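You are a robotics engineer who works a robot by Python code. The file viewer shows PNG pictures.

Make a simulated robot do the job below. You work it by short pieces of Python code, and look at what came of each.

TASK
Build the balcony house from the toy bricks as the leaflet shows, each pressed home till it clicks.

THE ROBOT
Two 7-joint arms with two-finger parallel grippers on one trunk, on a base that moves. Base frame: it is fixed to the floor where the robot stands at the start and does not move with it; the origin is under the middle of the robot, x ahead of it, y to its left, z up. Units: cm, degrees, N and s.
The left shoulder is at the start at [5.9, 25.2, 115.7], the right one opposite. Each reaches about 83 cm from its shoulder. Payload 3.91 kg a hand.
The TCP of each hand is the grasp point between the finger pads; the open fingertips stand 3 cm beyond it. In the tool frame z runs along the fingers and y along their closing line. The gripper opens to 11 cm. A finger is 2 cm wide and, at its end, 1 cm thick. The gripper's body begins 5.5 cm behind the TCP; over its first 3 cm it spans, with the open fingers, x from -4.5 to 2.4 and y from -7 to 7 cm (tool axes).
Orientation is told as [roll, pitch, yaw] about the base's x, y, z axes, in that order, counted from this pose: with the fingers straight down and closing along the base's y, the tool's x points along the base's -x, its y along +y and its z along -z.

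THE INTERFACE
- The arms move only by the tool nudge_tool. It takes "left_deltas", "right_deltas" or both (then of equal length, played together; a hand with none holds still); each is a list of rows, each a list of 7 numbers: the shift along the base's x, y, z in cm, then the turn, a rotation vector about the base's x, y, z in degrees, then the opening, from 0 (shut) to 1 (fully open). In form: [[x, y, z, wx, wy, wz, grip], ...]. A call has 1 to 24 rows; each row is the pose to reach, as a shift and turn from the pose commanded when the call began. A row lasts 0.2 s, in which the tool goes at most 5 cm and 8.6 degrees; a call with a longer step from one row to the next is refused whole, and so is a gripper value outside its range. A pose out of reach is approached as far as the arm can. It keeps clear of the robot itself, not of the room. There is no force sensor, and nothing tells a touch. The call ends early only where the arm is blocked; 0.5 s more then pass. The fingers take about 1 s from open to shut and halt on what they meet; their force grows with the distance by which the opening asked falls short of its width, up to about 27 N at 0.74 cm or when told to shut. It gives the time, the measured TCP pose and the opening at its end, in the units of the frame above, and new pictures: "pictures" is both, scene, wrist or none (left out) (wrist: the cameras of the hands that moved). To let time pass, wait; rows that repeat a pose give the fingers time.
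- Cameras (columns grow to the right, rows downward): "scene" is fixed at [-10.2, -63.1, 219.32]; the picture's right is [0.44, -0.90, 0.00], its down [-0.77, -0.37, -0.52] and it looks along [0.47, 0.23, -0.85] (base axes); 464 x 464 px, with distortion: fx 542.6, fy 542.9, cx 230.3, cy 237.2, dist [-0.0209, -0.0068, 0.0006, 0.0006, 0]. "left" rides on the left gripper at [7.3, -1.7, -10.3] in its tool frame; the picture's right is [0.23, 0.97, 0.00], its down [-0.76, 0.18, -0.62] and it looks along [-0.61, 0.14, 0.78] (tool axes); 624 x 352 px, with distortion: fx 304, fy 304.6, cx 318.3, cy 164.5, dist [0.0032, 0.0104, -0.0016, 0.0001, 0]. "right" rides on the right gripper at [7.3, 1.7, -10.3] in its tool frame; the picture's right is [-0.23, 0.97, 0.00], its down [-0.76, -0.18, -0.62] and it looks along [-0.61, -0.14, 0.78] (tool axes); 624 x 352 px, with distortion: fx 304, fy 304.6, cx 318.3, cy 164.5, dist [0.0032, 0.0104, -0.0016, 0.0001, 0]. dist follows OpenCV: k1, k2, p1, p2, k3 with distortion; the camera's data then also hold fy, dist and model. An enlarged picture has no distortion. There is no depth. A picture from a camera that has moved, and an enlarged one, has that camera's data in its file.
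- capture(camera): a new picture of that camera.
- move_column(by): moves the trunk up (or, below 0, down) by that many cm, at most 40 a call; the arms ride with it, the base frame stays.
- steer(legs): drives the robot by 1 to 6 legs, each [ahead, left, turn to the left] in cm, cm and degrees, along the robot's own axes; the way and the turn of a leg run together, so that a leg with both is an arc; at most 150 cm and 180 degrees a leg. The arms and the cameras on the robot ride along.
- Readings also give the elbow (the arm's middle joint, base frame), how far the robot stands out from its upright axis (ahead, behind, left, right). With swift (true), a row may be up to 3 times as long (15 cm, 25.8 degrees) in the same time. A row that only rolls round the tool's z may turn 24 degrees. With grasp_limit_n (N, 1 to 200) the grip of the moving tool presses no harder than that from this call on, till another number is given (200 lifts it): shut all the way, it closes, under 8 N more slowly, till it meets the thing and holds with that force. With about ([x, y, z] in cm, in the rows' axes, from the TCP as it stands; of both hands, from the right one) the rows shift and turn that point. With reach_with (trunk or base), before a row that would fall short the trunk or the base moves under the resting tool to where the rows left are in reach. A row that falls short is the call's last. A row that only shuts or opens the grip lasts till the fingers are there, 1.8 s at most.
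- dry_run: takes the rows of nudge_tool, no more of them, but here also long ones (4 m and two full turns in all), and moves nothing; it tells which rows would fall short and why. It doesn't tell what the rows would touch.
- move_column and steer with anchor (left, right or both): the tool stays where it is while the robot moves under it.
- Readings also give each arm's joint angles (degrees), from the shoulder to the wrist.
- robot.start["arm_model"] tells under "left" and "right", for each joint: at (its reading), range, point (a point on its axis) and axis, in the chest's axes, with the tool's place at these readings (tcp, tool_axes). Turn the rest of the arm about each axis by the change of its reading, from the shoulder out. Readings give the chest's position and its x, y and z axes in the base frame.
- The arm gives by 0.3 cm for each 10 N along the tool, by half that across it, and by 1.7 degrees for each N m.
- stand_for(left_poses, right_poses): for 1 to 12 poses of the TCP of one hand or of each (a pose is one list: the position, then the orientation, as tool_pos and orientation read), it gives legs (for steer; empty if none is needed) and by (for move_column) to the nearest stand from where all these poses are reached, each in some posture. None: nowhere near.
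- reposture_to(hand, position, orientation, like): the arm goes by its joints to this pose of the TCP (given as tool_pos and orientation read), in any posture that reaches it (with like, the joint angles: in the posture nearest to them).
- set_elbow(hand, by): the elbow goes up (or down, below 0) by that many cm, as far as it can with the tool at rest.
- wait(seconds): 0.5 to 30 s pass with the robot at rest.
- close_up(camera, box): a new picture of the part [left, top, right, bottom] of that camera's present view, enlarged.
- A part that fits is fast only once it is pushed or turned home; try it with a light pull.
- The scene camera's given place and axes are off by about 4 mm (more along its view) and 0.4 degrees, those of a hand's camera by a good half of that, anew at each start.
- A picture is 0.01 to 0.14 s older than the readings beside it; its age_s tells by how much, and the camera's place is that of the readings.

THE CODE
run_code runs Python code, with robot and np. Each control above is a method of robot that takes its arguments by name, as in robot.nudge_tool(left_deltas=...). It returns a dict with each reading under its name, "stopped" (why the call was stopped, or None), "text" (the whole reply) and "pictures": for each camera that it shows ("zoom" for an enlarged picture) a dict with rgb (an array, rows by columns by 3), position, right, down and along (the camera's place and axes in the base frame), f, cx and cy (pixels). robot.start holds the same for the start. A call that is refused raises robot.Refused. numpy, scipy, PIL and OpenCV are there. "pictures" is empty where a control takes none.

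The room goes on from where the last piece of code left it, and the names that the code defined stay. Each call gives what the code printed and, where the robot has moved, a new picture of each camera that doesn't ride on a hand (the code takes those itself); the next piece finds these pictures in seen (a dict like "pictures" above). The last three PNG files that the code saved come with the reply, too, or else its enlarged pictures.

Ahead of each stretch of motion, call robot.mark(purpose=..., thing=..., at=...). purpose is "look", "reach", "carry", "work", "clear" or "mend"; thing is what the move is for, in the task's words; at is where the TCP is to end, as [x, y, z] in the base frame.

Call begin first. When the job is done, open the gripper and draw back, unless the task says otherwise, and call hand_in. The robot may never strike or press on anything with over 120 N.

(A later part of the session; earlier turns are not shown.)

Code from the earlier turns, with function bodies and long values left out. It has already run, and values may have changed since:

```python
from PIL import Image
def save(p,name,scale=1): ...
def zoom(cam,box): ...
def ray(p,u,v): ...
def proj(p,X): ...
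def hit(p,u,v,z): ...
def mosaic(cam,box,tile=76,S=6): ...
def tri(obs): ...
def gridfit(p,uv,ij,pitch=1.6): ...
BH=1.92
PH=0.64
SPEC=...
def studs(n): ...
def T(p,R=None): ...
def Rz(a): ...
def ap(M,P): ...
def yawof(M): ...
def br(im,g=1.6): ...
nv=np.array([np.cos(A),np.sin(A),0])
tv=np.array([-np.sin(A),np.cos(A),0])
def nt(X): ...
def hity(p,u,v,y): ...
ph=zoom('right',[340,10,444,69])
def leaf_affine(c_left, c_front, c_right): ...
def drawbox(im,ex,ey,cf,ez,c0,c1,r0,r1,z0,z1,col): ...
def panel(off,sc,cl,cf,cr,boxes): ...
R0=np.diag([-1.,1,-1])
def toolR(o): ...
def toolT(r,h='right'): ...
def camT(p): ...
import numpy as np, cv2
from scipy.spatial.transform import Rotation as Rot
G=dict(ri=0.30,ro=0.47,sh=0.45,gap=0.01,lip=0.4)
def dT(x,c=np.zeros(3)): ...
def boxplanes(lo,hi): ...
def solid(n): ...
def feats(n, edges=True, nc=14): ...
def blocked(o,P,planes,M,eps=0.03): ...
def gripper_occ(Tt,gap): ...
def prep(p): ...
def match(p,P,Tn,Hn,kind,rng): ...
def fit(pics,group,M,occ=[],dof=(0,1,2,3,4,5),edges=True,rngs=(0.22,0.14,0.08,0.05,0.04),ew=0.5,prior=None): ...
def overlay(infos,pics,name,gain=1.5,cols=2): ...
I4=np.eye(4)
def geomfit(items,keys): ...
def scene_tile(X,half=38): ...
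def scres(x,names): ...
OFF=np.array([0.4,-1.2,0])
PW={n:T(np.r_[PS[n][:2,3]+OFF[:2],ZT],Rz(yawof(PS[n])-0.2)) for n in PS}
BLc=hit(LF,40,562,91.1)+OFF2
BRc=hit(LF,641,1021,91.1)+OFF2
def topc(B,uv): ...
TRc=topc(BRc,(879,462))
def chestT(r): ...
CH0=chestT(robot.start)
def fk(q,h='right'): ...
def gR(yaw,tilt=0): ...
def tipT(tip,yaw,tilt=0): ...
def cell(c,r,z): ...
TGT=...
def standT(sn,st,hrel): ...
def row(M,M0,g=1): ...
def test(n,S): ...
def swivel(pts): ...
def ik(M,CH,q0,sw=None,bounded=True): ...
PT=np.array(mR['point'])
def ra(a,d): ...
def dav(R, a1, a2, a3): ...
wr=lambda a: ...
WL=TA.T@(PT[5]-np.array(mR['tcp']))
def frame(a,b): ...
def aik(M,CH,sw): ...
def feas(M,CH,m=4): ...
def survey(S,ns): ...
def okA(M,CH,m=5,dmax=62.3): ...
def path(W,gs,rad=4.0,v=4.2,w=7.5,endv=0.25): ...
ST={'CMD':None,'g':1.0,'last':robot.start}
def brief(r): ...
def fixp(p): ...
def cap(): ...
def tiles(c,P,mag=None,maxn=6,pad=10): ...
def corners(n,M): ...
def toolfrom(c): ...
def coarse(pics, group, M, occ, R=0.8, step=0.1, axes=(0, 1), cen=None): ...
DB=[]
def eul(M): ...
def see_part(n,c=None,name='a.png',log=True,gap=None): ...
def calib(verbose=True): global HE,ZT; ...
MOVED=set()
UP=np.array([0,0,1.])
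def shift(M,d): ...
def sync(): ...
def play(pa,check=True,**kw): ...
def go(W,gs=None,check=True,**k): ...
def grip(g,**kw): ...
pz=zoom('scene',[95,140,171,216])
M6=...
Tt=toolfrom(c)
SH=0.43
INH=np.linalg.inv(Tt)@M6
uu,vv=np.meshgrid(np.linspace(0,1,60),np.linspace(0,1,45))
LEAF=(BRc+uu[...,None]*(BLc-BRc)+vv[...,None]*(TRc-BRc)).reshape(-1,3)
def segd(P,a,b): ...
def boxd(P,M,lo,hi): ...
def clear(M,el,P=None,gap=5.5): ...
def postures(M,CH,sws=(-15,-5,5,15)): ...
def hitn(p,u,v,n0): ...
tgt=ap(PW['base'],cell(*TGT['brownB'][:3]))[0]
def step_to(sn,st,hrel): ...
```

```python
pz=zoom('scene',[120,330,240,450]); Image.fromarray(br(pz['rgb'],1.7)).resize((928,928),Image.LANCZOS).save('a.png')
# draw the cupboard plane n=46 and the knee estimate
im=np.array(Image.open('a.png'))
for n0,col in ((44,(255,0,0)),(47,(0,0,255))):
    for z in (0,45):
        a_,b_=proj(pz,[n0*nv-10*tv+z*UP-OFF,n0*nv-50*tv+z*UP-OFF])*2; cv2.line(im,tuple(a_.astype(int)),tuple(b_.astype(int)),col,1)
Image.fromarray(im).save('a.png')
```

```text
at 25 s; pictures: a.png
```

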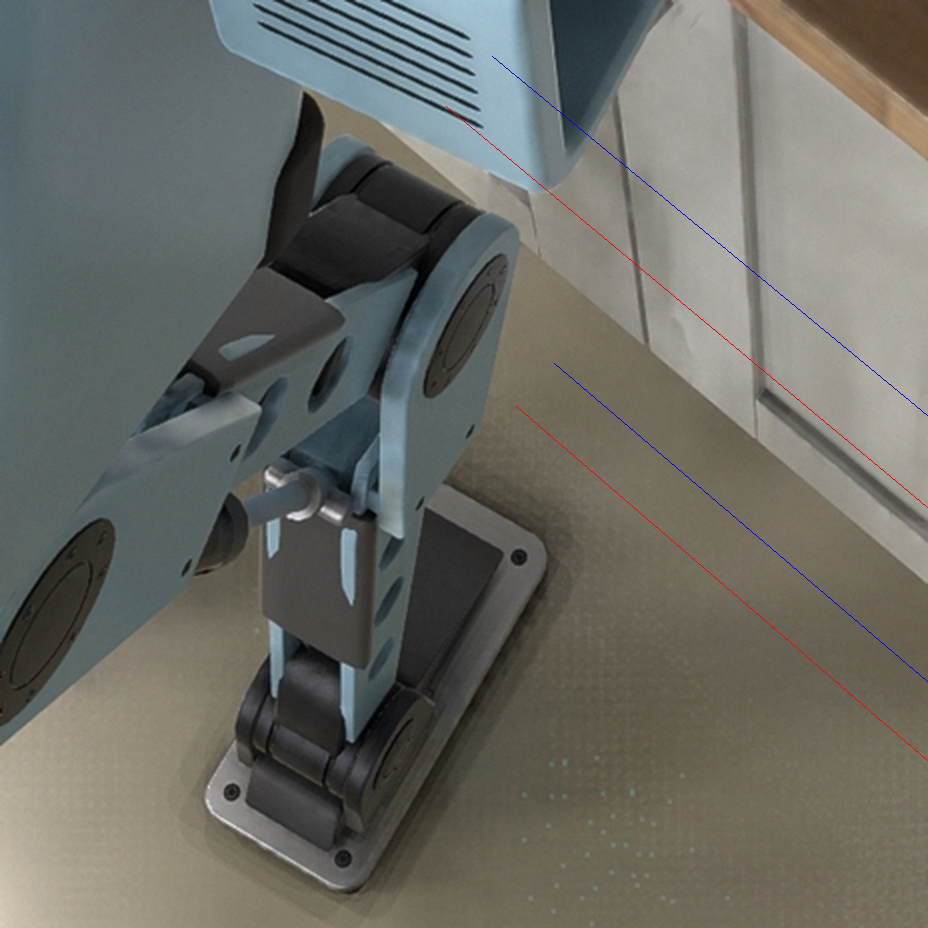

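```python
BUILT=[('base',I4)]
def local_target(n,INH,tool_yaw):
    c_,r_,z_,y0=TGT[n]; nx,ny,h,k=SPEC[n]
    opts=[y0] if k=='s' else ([y0+a for a in (0,90,180,270)] if nx==ny else [y0,y0+180])
    Ls=[T(cell(c_,r_,z_),Rz(a)) for a in opts]
    def ty(L):
        R=(PW['base']@L@np.linalg.inv(INH))[:3,:3]; return np.degrees(np.arctan2(-R[0,1],R[1,1]))
    L=min(Ls,key=lambda L:abs(wr(ty(L)-tool_yaw))); assert abs(wr(ty(L)-tool_yaw))<10,ty(L)
    return L
def allstuds(group,M): return np.vstack([ap(M@L,studs(n)) for n,L in group])
def see_place(n,L,name='a.png',search=True,maxn=6,group=None,rotprior=1.5):
    """held brick and the model in one view; returns their poses in the corrected camera's base frame"""
    global INH
    group=group or BUILT
    c=cap(); Tt=toolfrom(c); gap=ST['last']['right_finger_gap']; occ=gripper_occ(Tt,gap); Mh=Tt@INH; Mb=PW['base']
    ph=tiles(c,corners(n,Mh),pad=8,maxn=4)
    Mh2,ih=fit(ph,[(n,I4)],Mh,occ,rngs=(.15,.1,.06,.04),prior=[.3,.3,.3,rotprior,rotprior,rotprior])
    S_=allstuds(group,Mb); v=np.ones(len(S_),bool); occ2=occ+[(solid(n),Mh2),(boxplanes([-SPEC[n][0]*.8+.3,-SPEC[n][1]*.8+.3,0],[SPEC[n][0]*.8-.3,SPEC[n][1]*.8-.3,SPEC[n][2]+SH]),Mh2)]
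    for n2,L2 in group: v&=~blocked(c['position'],S_,solid(n2),Mb@L2)
    for pl_,Mo in occ2: v&=~blocked(c['position'],S_,pl_,Mo,0)
    uv=proj(c,S_); v&=(uv[:,0]>5)&(uv[:,0]<619)&(uv[:,1]>3)&(uv[:,1]<300)
    pb=tiles(c,S_[v],mag=3.5,pad=22,maxn=maxn); s=None
    if search: Mb,s=coarse(pb,group,Mb,occ2,R=.5)
    Mb2,ib=fit(pb,group,Mb,occ2,rngs=(.15,.1,.06,.05),ew=.3)
    E=np.linalg.inv(Mb2@L)@Mh2; X=np.linalg.inv(Tt)@Mh2
    print('held: in tool',X[:3,3],'moved',X[:3,3]-INH[:3,3],np.degrees(Rot.from_matrix(X[:3,:3]@INH[:3,:3].T).as_rotvec()),ih['n'],ih['rms'],'sd',ih['sd'][[0,1,2,3,4,5]])
    print('model: d',Mb2[:3,3]-PW['base'][:3,3],eul(Mb2),'score',s,'studs',v.sum(),ib['n'],ib['rms'])
    print('HELD vs HOME (plate axes): pos',Mb2[:3,:3].T@(Mh2[:3,3]-(Mb2@L)[:3,3]),'rot',np.degrees(Rot.from_matrix(Mb2[:3,:3].T@Mh2[:3,:3]@(Mb2@L)[:3,:3].T@Mb2[:3,:3]).as_rotvec()))
    if name: overlay([ih,ib],ph[:2]+pb,name,cols=3 if len(ph[:2]+pb)>4 else 2)
    INH=X
    return dict(c=c,Tt=Tt,Mh=Mh2,Mb=Mb2,ih=ih,ib=ib,L=L)
n='brownB'; L=local_target(n,INH,-19.4); Th=PW['base']@L@np.linalg.inv(INH); print(Th[:3,3],eul(Th@T([0,0,0],R0)))
robot.mark(purpose='carry',thing='brown 2x2 brick (step 2)',at=Th[:3,3].tolist())
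via=T(64*nv-17*tv+101*UP,gR(0))
go([via,shift(Th,[0,0,5]),shift(Th,[0,0,2])],rad=[10,3])
V=see_place(n,L); save(V['c'],'b.png',2)
```

```text
[ 67.744 -67.428  94.976] [  0.345   0.168 -19.433]
t 28.7 stop None | tcp [67.77, -67.63, 96.94] [0.3, 0.1, -19.3] gap 3.11 q [99, 83, -72, 89, 88, -92, 25] elbow [37.09, -67.76, 114.85] chest [28.18, -10.11, 116.53]
   tcp-cmd [ 0.026 -0.202 -0.036] rows 17
held: in tool [-0.101 -0.044  3.627] moved [-0.006  0.017  0.022] [-0.489  0.061 -0.181] 103 0.5 sd [0.007 0.005 0.014 0.165 0.125 0.103]
model: d [-0.352 -0.205  0.159] [  -0.094    0.169 -109.523] score 0.39 studs 35 1132 0.49
HELD vs HOME (plate axes): pos [-0.07   0.305  1.954] rot [0.117 0.29  0.369]
at 29 s; pictures: scene, a.png, b.png
```

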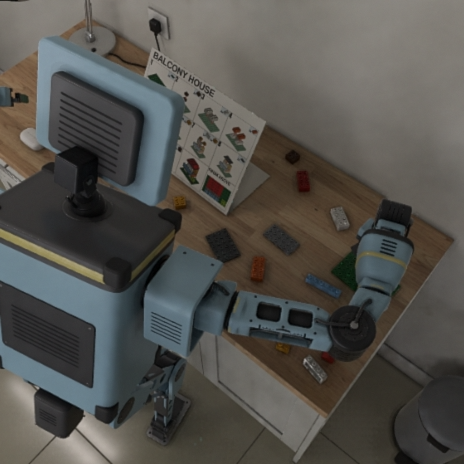

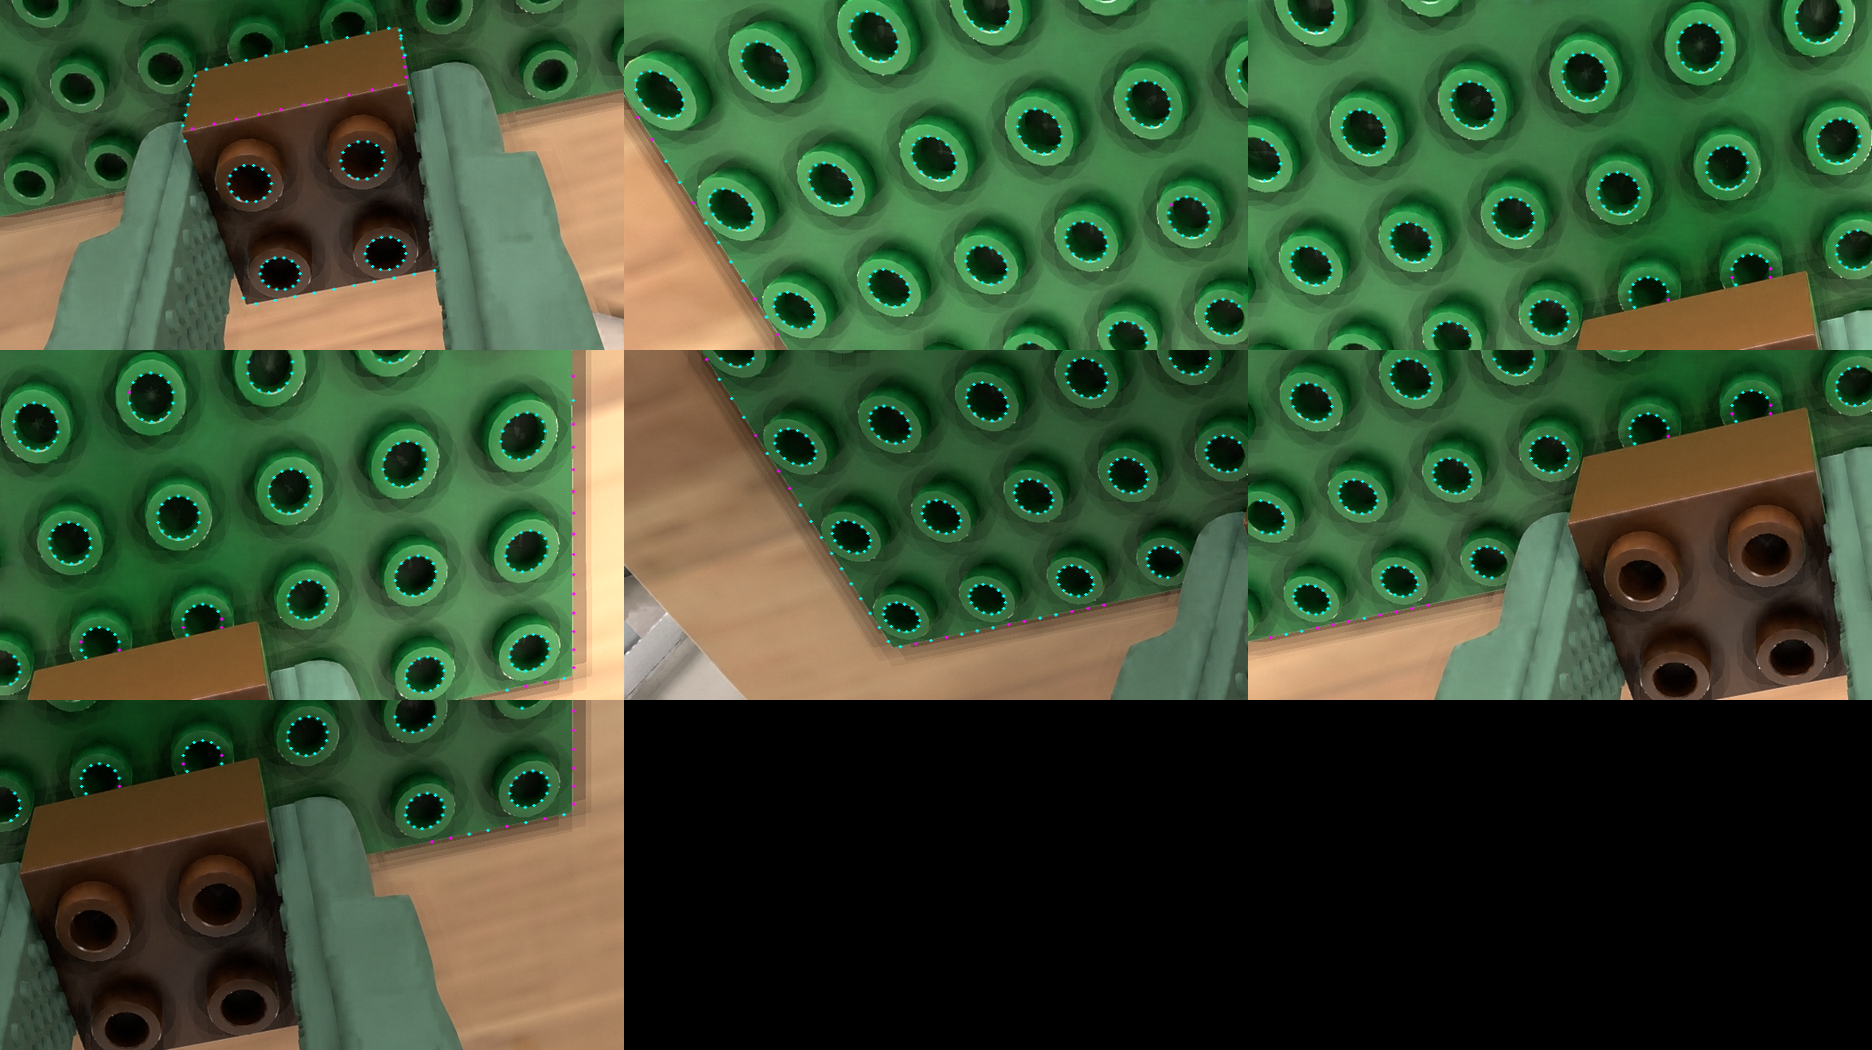

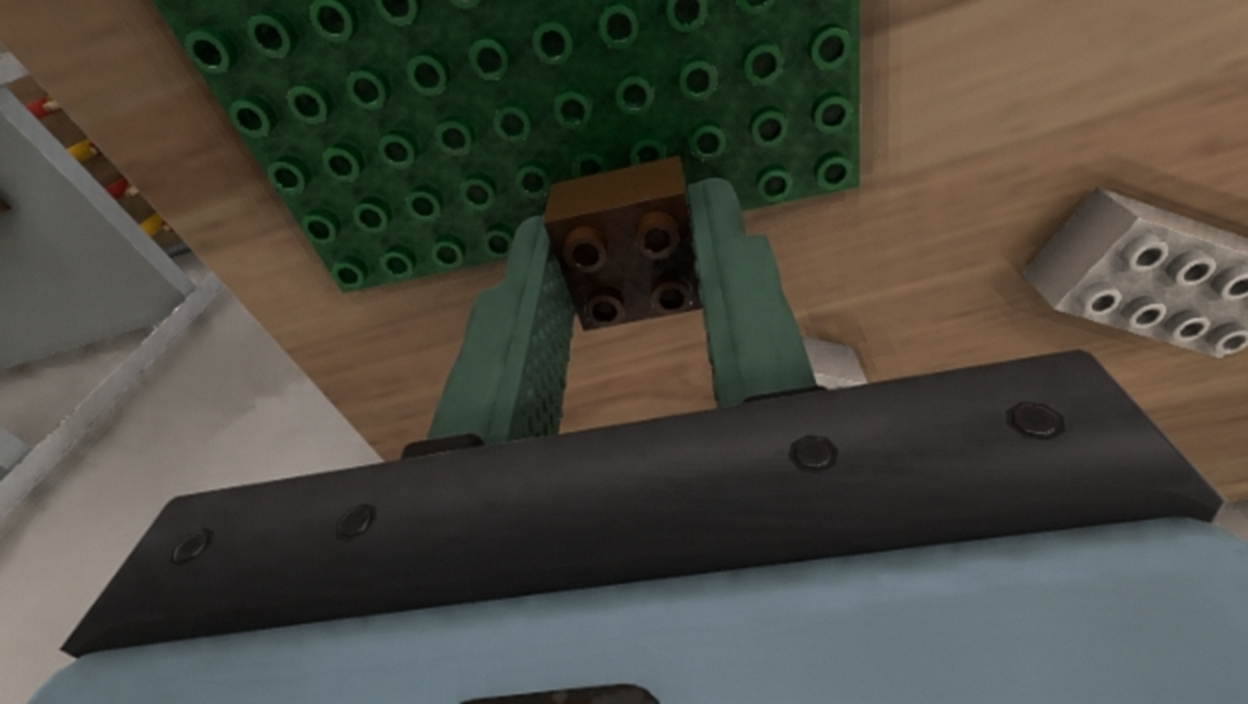

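```python
def aim(V,h,k=(0.5,0.5,0.8)):
    home=V['Mb']@V['L']; Mh=V['Mh']
    rv=Rot.from_matrix(home[:3,:3]@Mh[:3,:3].T).as_rotvec()*np.array(k); R=Rot.from_rotvec(rv).as_matrix()
    p0=Mh[:3,3]; p1=home[:3,3]+h*UP
    return T(p1-R@p0,R)@ST['CMD']
def upd_base(V): PW['base']=T([*V['Mb'][:2,3],V['Mb'][2,3]],Rz(yawof(V['Mb'])))
DB.append(('base',V['ib'])); MOVED.add('base'); upd_base(V)
Hh=aim(V,0.7)
go([Hh],v=1.2)
V=see_place(n,L,search=False,name=None)
```

```text
t 29.8 stop None | tcp [67.45, -67.31, 95.66] [0.3, 0.1, -19.7] gap 3.11 q [97, 84, -72, 90, 88, -90, 26] elbow [36.22, -67.85, 114.88] chest [28.17, -10.11, 116.53]
   tcp-cmd [ 0.01   0.068 -0.062] rows 3
held: in tool [-0.097 -0.044  3.617] moved [ 0.004 -0.    -0.01 ] [ 0.009 -0.018 -0.   ] 103 0.48 sd [0.007 0.005 0.013 0.143 0.121 0.095]
model: d [ 0.056 -0.061  0.011] [  -0.267    0.166 -109.456] score None studs 36 882 0.48
HELD vs HOME (plate axes): pos [-0.191 -0.126  0.63 ] rot [ 0.151  0.308 -0.104]
at 30 s; pictures: scene, 208_zoom.png, 209_zoom.png, 210_zoom.png
```

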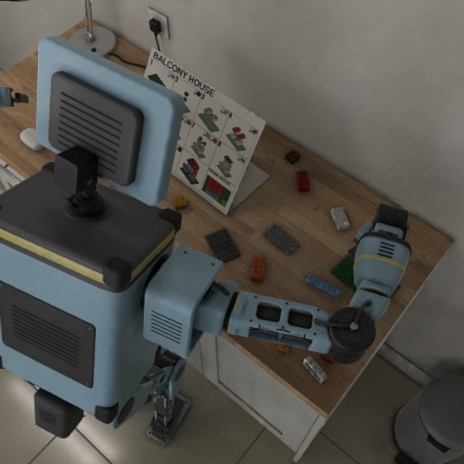

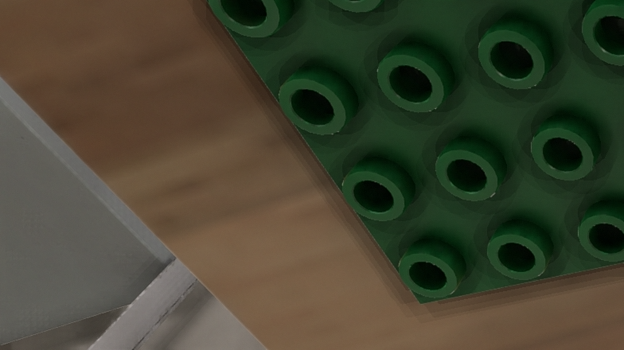

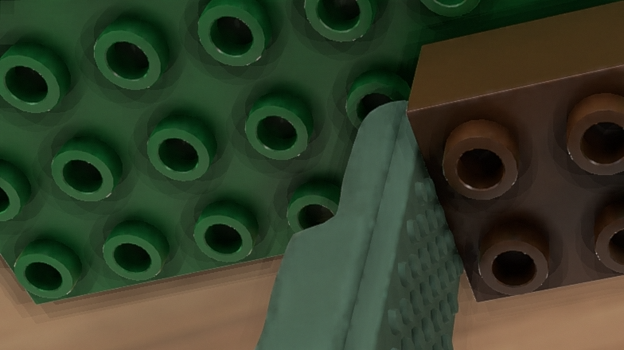

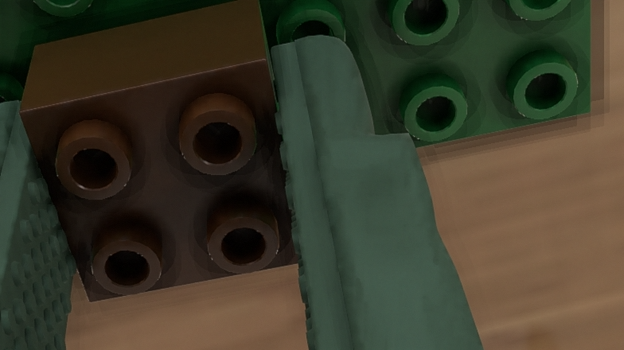

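```python
upd_base(V)
go([aim(V,0.5)],v=1.2)
V=see_place(n,L,search=False,name='a.png',maxn=2)
print('cam-cmd',V['Tt'][:3,3]-ST['CMD'][:3,3])
```

```text
t 30.2 stop None | tcp [67.44, -67.67, 95.56] [0.3, 0.1, -19.7] gap 3.11 q [97, 83, -72, 90, 88, -90, 26] elbow [36.74, -67.68, 114.46] chest [28.17, -10.12, 116.53]
   tcp-cmd [-0.06  -0.08  -0.031] rows 1
held: in tool [-0.099 -0.042  3.621] moved [-0.002  0.002  0.004] [-0.039 -0.021 -0.009] 103 0.46 sd [0.006 0.005 0.012 0.138 0.116 0.092]
model: d [ 0.007 -0.013 -0.048] [  -0.343    0.102 -109.438] score None studs 36 396 0.88
HELD vs HOME (plate axes): pos [-0.245 -0.118  0.467] rot [ 0.309  0.397 -0.156]
cam-cmd [-0.079  0.133 -0.024]
at 30 s; pictures: scene, a.png
```

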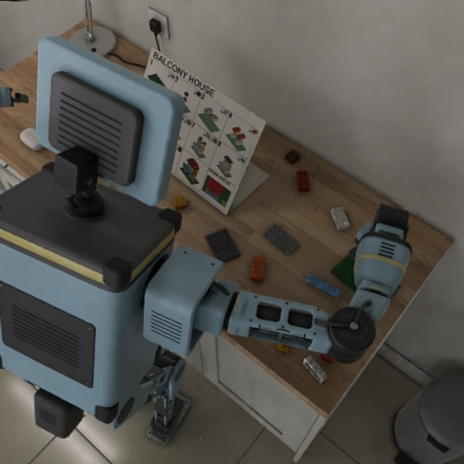

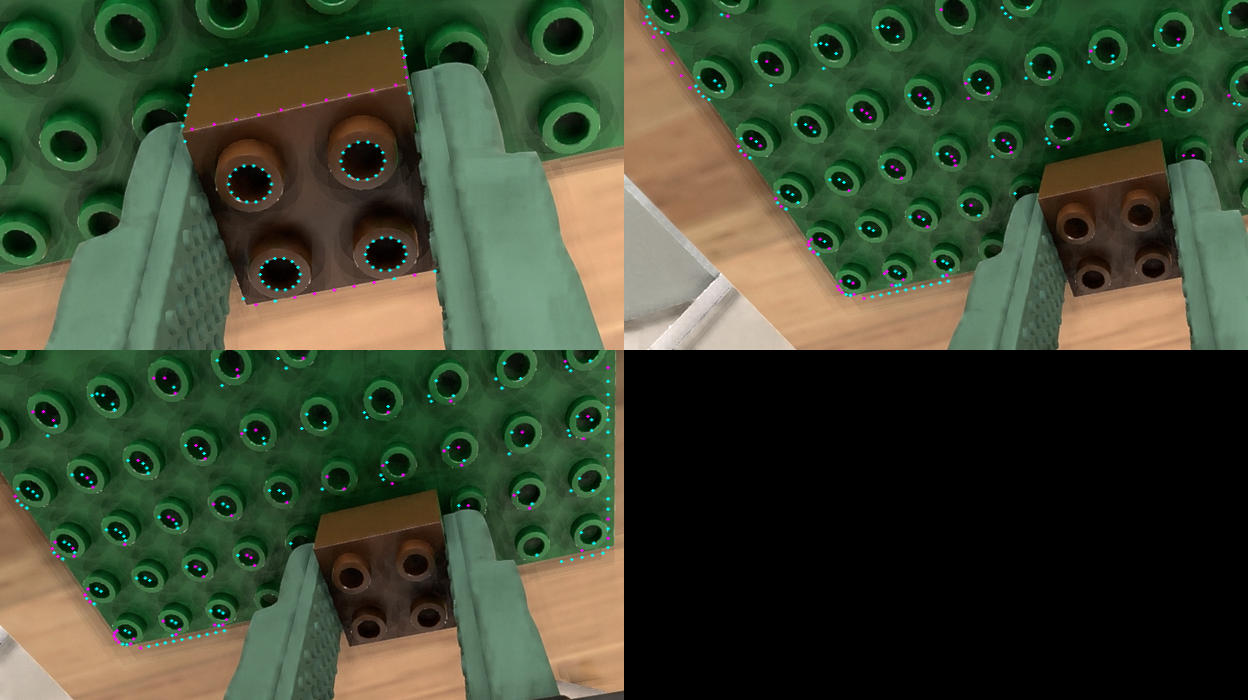

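```python
V=see_place(n,L,search=True,name='a.png',maxn=3)
print('cam-cmd',V['Tt'][:3,3]-ST['CMD'][:3,3],V['c']['age_s'])
```

```text
held: in tool [-0.103 -0.042  3.628] moved [-0.004  0.     0.007] [-0.031  0.04  -0.013] 103 0.43 sd [0.006 0.004 0.011 0.128 0.107 0.083]
model: d [-0.059  0.231 -0.09 ] [  -0.18     0.119 -109.49 ] score 0.4 studs 36 1003 0.35
HELD vs HOME (plate axes): pos [-0.04   0.03   0.494] rot [ 0.107  0.411 -0.093]
cam-cmd [-0.079  0.133 -0.024] 0.031
at 30 s; pictures: a.png
```

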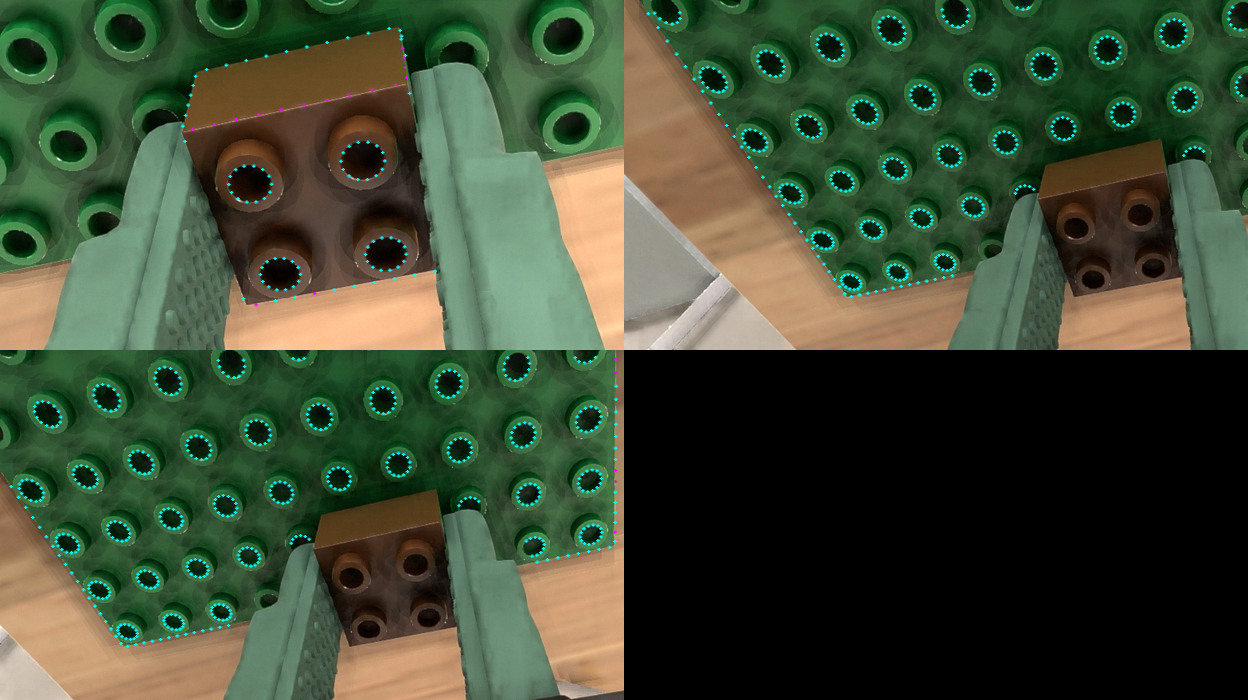

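```python
HOME=aim(V,0,k=(0,0,0.5))
robot.mark(purpose='work',thing='brown 2x2 brick (step 2): press home',at=HOME[:3,3].tolist())
play([(shift(HOME,[0,0,z]),0) for z in (0.25,0,-0.3,-0.6)])
V=see_place(n,L,name='a.png',maxn=3)
```

```text
t 31.2 stop None | tcp [67.43, -67.6, 95.48] [0.1, -0.6, -19.9] gap 3.11 q [96, 84, -72, 90, 88, -89, 26] elbow [36.57, -67.6, 114.91] chest [27.94, -10.0, 116.68]
   tcp-cmd [-0.028  0.016  0.983] rows 4
held: in tool [-0.096 -0.042  3.615] moved [ 0.007  0.    -0.013] [ 0.024 -0.033 -0.015] 103 0.5 sd [0.008 0.006 0.014 0.15  0.13  0.103]
model: d [ 0.05  -0.022 -0.057] [  -0.136    0.125 -109.463] score 0.4 studs 36 1002 0.33
HELD vs HOME (plate axes): pos [ 0.024 -0.03   0.345] rot [ 0.848  0.158 -0.198]
at 31 s; pictures: scene, a.png
```

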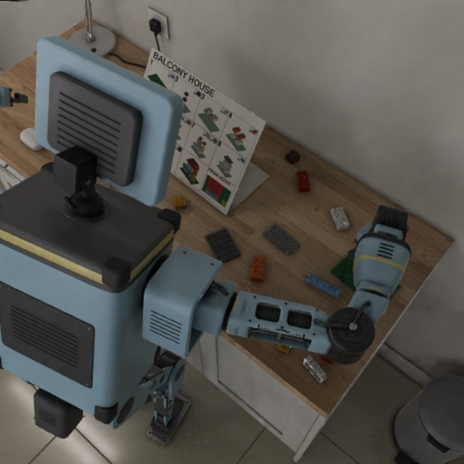

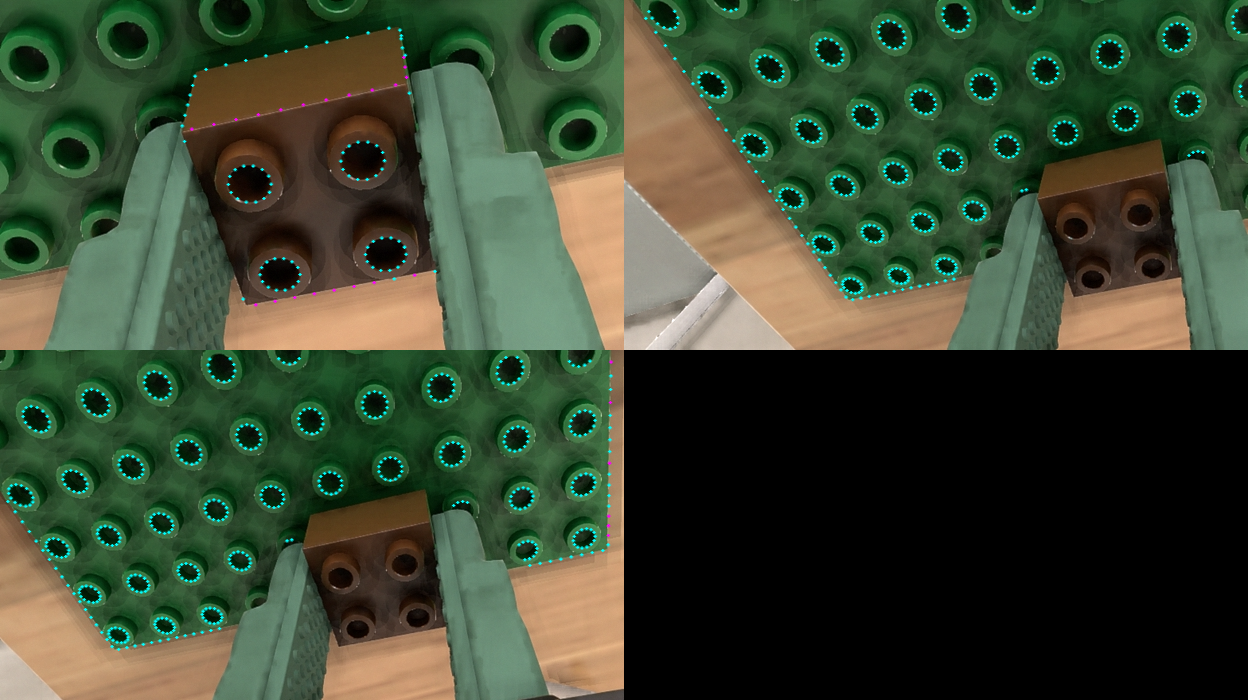

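```python
play([(shift(HOME,[0,0,z]),0) for z in (-0.85,-1.1)])
V=see_place(n,L,name='a.png',maxn=3)
```

```text
t 31.8 stop None | tcp [67.43, -67.6, 95.47] [0.1, -0.6, -19.9] gap 3.11 q [96, 84, -72, 90, 88, -89, 26] elbow [36.57, -67.6, 114.91] chest [27.91, -9.96, 116.67]
   tcp-cmd [-0.028  0.016  1.473] rows 2
held: in tool [-0.102 -0.044  3.625] moved [-0.005 -0.002  0.01 ] [0.096 0.045 0.039] 103 0.47 sd [0.007 0.005 0.013 0.148 0.122 0.098]
model: d [ 0.056 -0.019 -0.059] [  -0.132    0.132 -109.464] score 0.4 studs 36 1001 0.34
HELD vs HOME (plate axes): pos [ 0.024 -0.023  0.33 ] rot [ 0.82   0.081 -0.243]
at 32 s; pictures: scene, a.png
```

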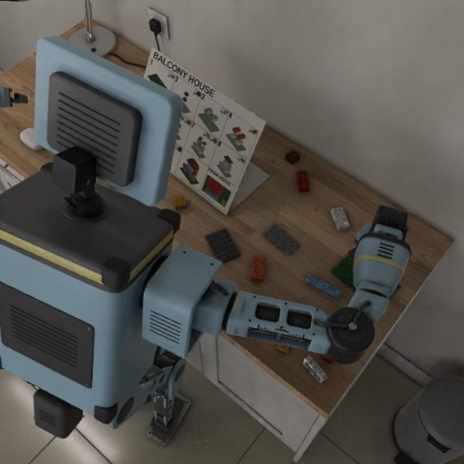

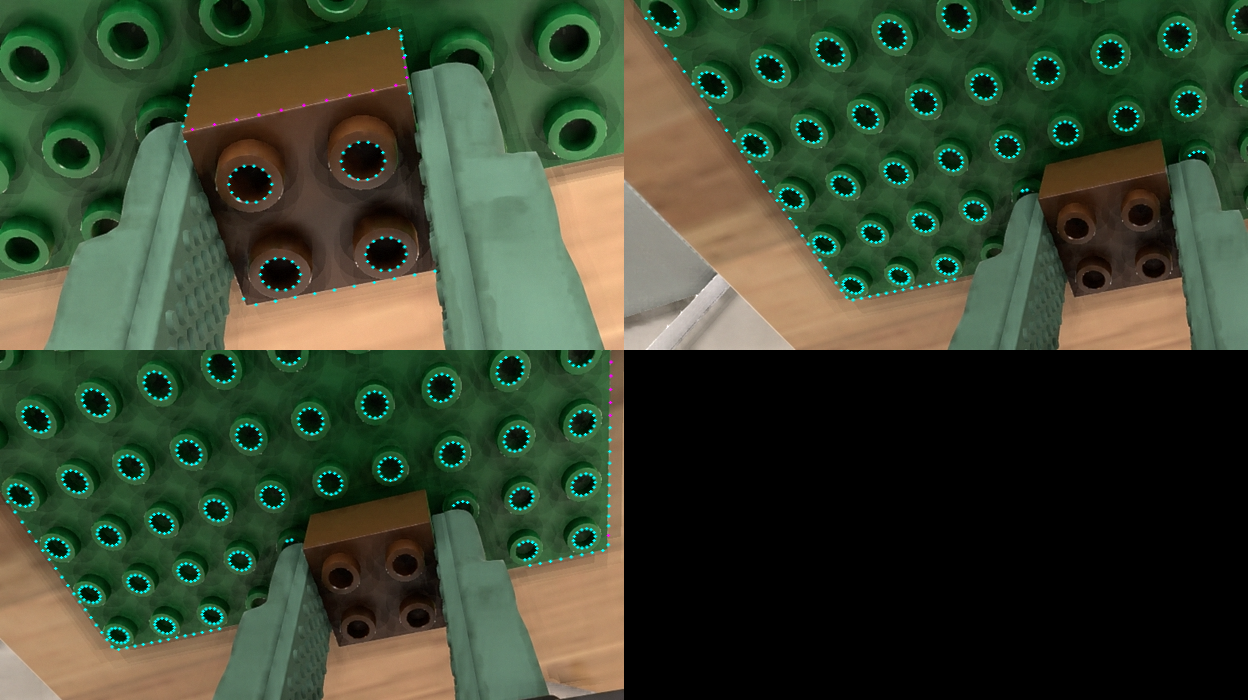

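```python
print(ST['last']['text'])
print((chestT(ST['last'])@fk(ST['last']['right_joint angles'])[0])[:3,3])
pz=scene_tile(V['Mh'][:3,3]-OFF,30); Image.fromarray(br(pz['rgb'],1.7)).save('b.png')
c=V['c']; uv=proj(c,ap(V['Mh'],[0,0,0.5]))[0]
a_=zoom('right',[uv[0]-70,uv[1]-50,uv[0]+34,uv[1]+9]); b_=zoom('right',[uv[0]-20,uv[1]-55,uv[0]+84,uv[1]+4])
Image.fromarray(br(np.hstack([a_['rgb'],b_['rgb']]),2.2)).save('a.png')
```

```text
time: 31.8
left_tool_pos: [59.73, 38.33, 114.75]
left_orientation: [0.2, -41.7, 26.9]
left_finger_gap: 11.02
left_joint angles: [136.8, 101.2, -78.6, 138.1, -105.5, 95.3, -122.1]
left_elbow: [26.24, 47.95, 114.93]
right_tool_pos: [67.43, -67.6, 95.47]
right_orientation: [0.1, -0.6, -19.9]
right_finger_gap: 3.11
right_joint angles: [96.3, 83.6, -72.2, 89.8, 87.9, -88.9, 25.9]
right_elbow: [36.57, -67.6, 114.91]
right joints allow a turn about the tool's z of: [140.0, -190.0]
trunk travel left (down, up): [-41.8, 9.6]
robot x, y, heading: [24.37, -10.25, -0.3]
stands out: [48.0, 28.4, 65.5, 64.6]
chest position: [27.91, -9.96, 116.67]
chest axes: [[0.9091, 0.0009, -0.4165], [-0.0017, 1.0, -0.0016], [0.4165, 0.0021, 0.9091]]
[ 67.426 -67.715  95.423]
at 32 s; pictures: b.png, a.png
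```

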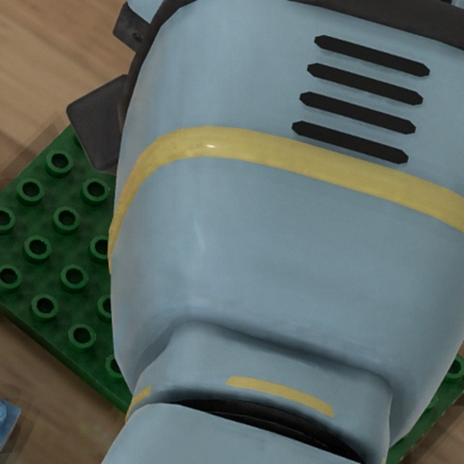

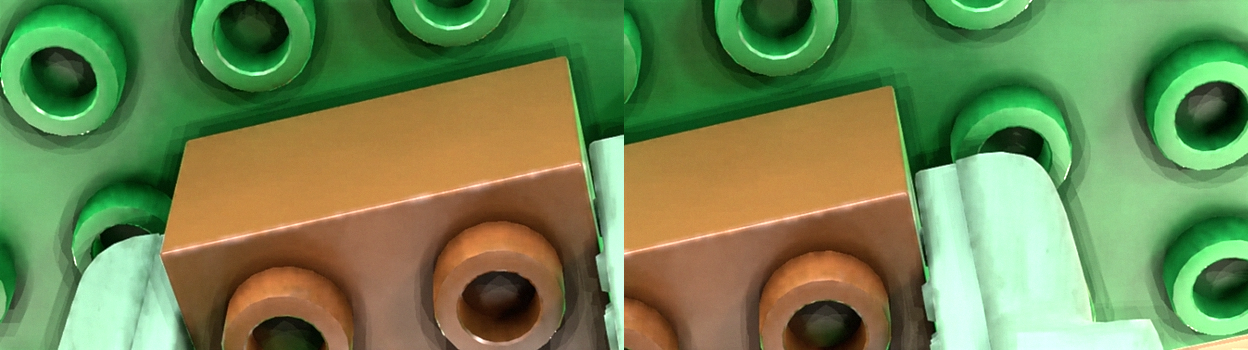

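```python
LOG=[]
def brief(r):
    ST['last']=r; LOG.append({k:v for k,v in r.items() if k!='pictures'})
    print('t',r['time'],'stop',r['stopped'],'| tcp',r['right_tool_pos'],r['right_orientation'],'gap',r['right_finger_gap'],'q',np.round(r['right_joint angles']).astype(int).tolist(),'elbow',r['right_elbow'],'chest',r['chest position'])
play([(shift(HOME,[0,0,z]),0) for z in (-1.35,-1.6)])
V=see_place(n,L,name='a.png',maxn=3)
```

```text
t 32.7 stop None | tcp [67.63, -67.55, 94.97] [0.0, -0.3, -19.9] gap 3.11 q [96, 83, -72, 89, 88, -89, 26] elbow [36.8, -67.82, 114.51] chest [27.91, -9.69, 116.61]
   tcp-cmd [0.172 0.066 1.473] rows 2
held: in tool [-0.097 -0.042  3.423] moved [ 0.005  0.002 -0.203] [-0.054 -0.5   -0.007] 103 0.42 sd [0.006 0.004 0.011 0.129 0.115 0.084]
model: d [-0.091  0.123 -0.08 ] [  -0.18     0.223 -109.417] score 0.4 studs 38 975 0.35
HELD vs HOME (plate axes): pos [-0.001  0.065  0.214] rot [ 0.991  0.042 -0.34 ]
at 33 s; pictures: scene, a.png
```

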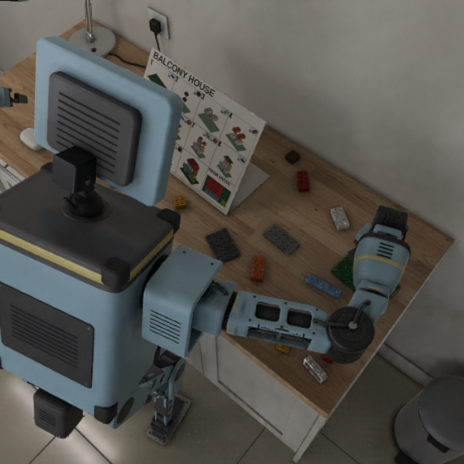

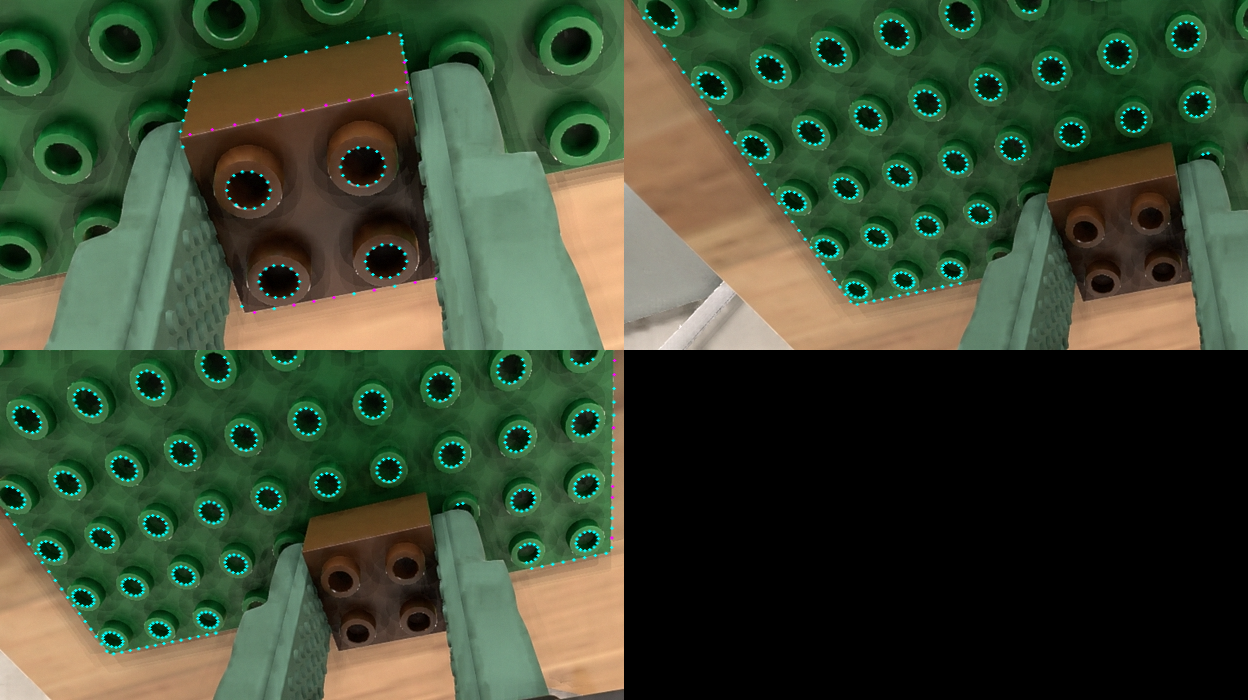

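```python
z_now=0.214-0.2   # tool height over HOME
B0=shift(HOME,[0,0,z_now])
top=shift(HOME,[0,0,2.35-0.62+0.214+0.6])
robot.mark(purpose='work',thing='brown 2x2 brick (step 2): press home from the top',at=shift(HOME,[0,0,1.73])[:3,3].tolist())
play([(shift(HOME,[0,0,-0.8]),0),(B0,0),(B0,0.39),(shift(HOME,[0,0,0.9]),0.39),(shift(HOME,[0,0,2.0]),0.39),(top,0.39),(top,0.06)])
def see_seat(n,L,name='a.png',h0=0.1,maxn=4,group=None):
    """a released brick against the model below it"""
    group=group or BUILT
    c=cap(); Tt=toolfrom(c); gap=ST['last']['right_finger_gap']; occ=gripper_occ(Tt,gap); Mb=PW['base']
    occ2=occ+[(solid(n),Mb@L@T([0,0,h0])),(boxplanes([-SPEC[n][0]*.8,-SPEC[n][1]*.8,0],[SPEC[n][0]*.8,SPEC[n][1]*.8,SPEC[n][2]+SH]),Mb@L@T([0,0,h0]))]
    S_=allstuds(group,Mb); v=np.ones(len(S_),bool)
    for n2,L2 in group: v&=~blocked(c['position'],S_,solid(n2),Mb@L2)
    for pl_,Mo in occ2: v&=~blocked(c['position'],S_,pl_,Mo,0)
    uv=proj(c,S_); v&=(uv[:,0]>5)&(uv[:,0]<619)&(uv[:,1]>3)&(uv[:,1]<300)
    pb=tiles(c,S_[v],mag=3.5,pad=22,maxn=maxn); Mb,s=coarse(pb,group,Mb,occ2,R=.5)
    Mb2,ib=fit(pb,group,Mb,occ2,rngs=(.15,.1,.06,.05),ew=.3)
    Mh=Mb2@L@T([0,0,h0]); ph=tiles(c,corners(n,Mh),pad=8,maxn=3); occ3=occ+[(solid(n2),Mb2@L2) for n2,L2 in group]
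    Mh2,ih=fit(ph,[(n,I4)],Mh,occ3,rngs=(.18,.12,.06,.04),prior=[5,5,.3,.7,.7,3])
    E=np.linalg.inv(Mb2@L)@Mh2
    Mz,iz=fit(ph,[(n,I4)],Mb2@L@T([0,0,E[2,3]]),occ3,dof=(2,),rngs=(.08,.06))
    print('model: d',Mb2[:3,3]-PW['base'][:3,3],eul(Mb2),'score',s,'studs',v.sum(),ib['n'],ib['rms'])
    print('SEAT (plate axes): pos',Mb2[:3,:3].T@(Mh2[:3,3]-(Mb2@L)[:3,3]),'rot',L[:3,:3]@np.degrees(Rot.from_matrix(E[:3,:3]).as_rotvec()),ih['n'],ih['rms'],'| z only %.3f'%(np.linalg.inv(Mb2@L)@Mz)[2,3],iz['rms'],'| stud top in tool',ap(np.linalg.inv(Tt)@Mh2,[0,0,SPEC[n][2]+SH])[0])
    if name: overlay([ih,ib],(ph[:2]+pb)[:4],name)
    return dict(c=c,Tt=Tt,Mh=Mh2,Mb=Mb2,ih=ih,ib=ib,L=L,z=E[2,3])
Vs=see_seat(n,L,h0=0.2)
```

```text
t 35.1 stop None | tcp [67.45, -67.61, 97.61] [0.2, 0.0, -19.5] gap 0.75 q [98, 83, -70, 90, 88, -94, 26] elbow [36.73, -67.75, 114.72] chest [28.15, -9.99, 116.66]
   tcp-cmd [-0.008  0.006 -0.031] rows 7
model: d [-0.199 -0.217 -0.042] [  -0.213    0.184 -110.261] score 0.37 studs 38 991 0.46
SEAT (plate axes): pos [0.012 0.07  0.192] rot [ 0.543 -0.148 -0.102] 59 0.52 | z only 0.295 1.37 | stud top in tool [-0.085 -0.559  3.647]
at 35 s; pictures: scene, a.png
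```

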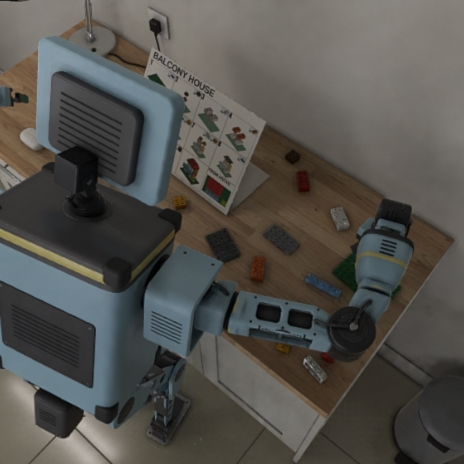

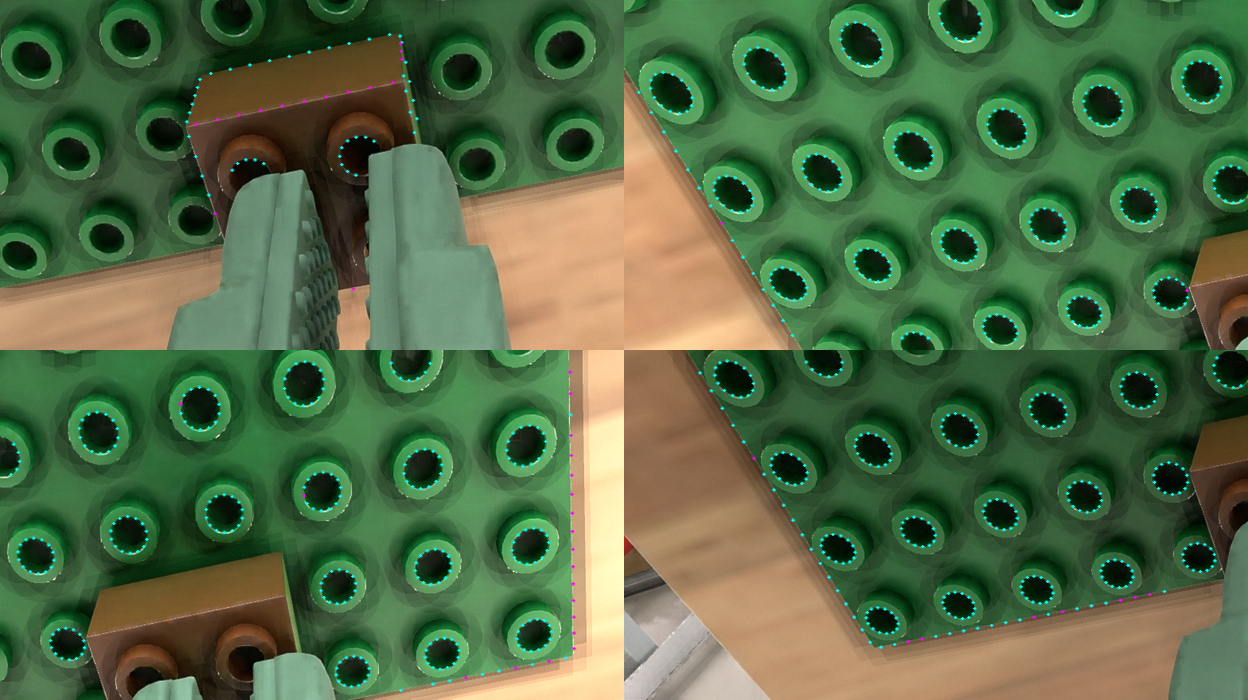

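```python
upd_base(Vs)
st=ap(Vs['Mh'],[0,0,BH+SH])[0]; tip=ap(Vs['Tt'],[0,0,3])[0]; d=st-tip; print(d)
PT0=shift(ST['CMD'],d-[0,0,Vs['z']])   # tips on the studs of the brick when it is home
play([(shift(PT0,[0,0,z]),0.06) for z in (0.6,0.25,-0.2,-0.7,-1.1,-1.4)])
Vs=see_seat(n,L,h0=0.1)
```

```text
[-0.109 -0.552 -0.65 ]
t 36.5 stop None | tcp [67.33, -68.16, 97.0] [0.3, -0.5, -19.6] gap 0.76 q [96, 84, -70, 89, 88, -92, 24] elbow [36.63, -67.81, 114.96] chest [27.87, -9.71, 116.67]
   tcp-cmd [-0.019  0.008  1.601] rows 6
model: d [ 0.033 -0.108  0.021] [  -0.193    0.118 -110.43 ] score 0.4 studs 36 934 0.47
SEAT (plate axes): pos [ 0.01   0.074 -0.085] rot [ 0.504 -0.155  0.061] 40 0.33 | z only 0.049 1.07 | stud top in tool [0.013 0.121 3.284]
at 37 s; pictures: scene, a.png
```

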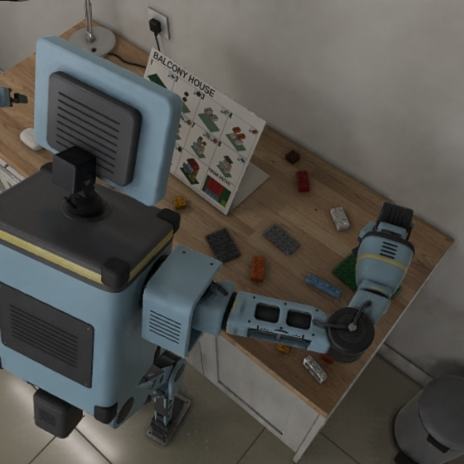

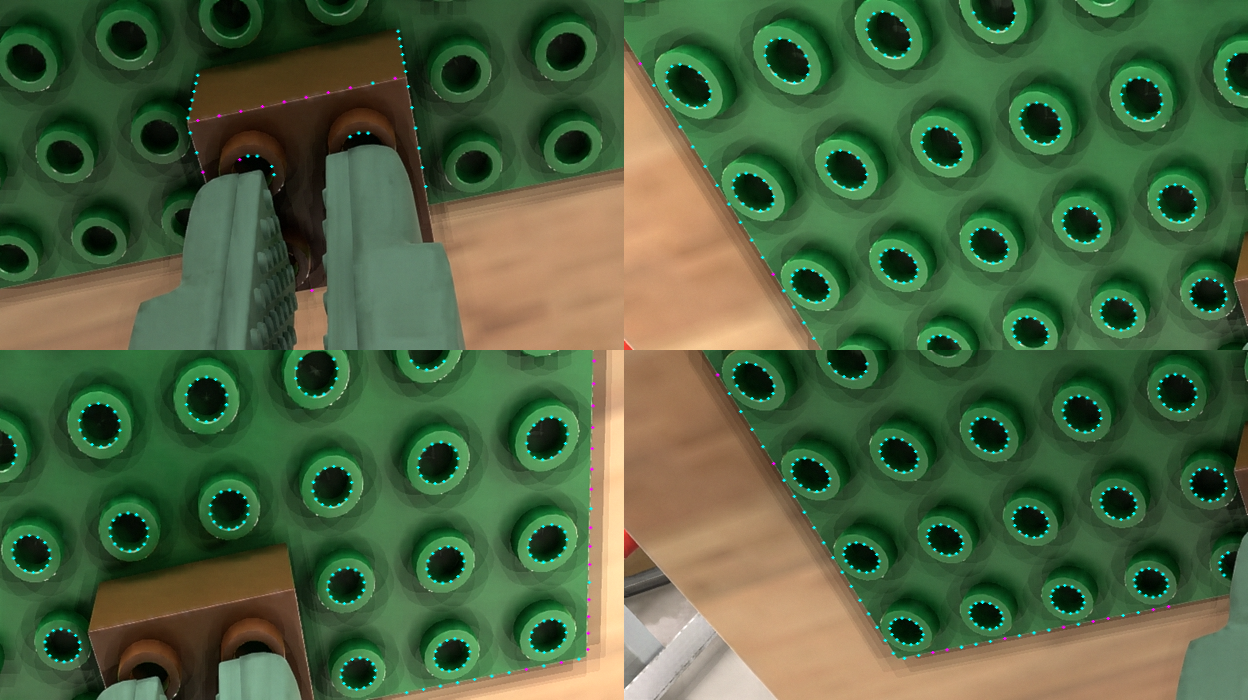

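```python
play([(shift(PT0,[0,0,z]),0.06) for z in (-1.6,-1.8)])
Vs2=see_seat(n,L,h0=0.0,name=None)
for V_ in (Vs,Vs2): print('base stud level in tool',ap(np.linalg.inv(V_['Tt'])@V_['Mb'],cell(4,1,PH+SH))[0])
Image.fromarray(br(Vs2['c']['rgb'])).save('a.png')
```

```text
t 37.1 stop None | tcp [67.32, -68.16, 97.0] [0.3, -0.7, -19.6] gap 0.76 q [96, 84, -70, 89, 88, -92, 24] elbow [36.63, -67.81, 114.96] chest [27.83, -9.68, 116.66]
   tcp-cmd [-0.029  0.008  2.001] rows 2
model: d [-0.057 -0.109 -0.017] [  -0.195    0.181 -110.314] score 0.4 studs 37 930 0.45
SEAT (plate axes): pos [ 0.005  0.072 -0.102] rot [ 0.317 -0.008  0.061] 42 0.4 | z only 0.015 0.98 | stud top in tool [0.008 0.118 3.299]
base stud level in tool [0.084 0.121 5.118]
base stud level in tool [0.09  0.121 5.116]
at 37 s; pictures: scene, a.png
```

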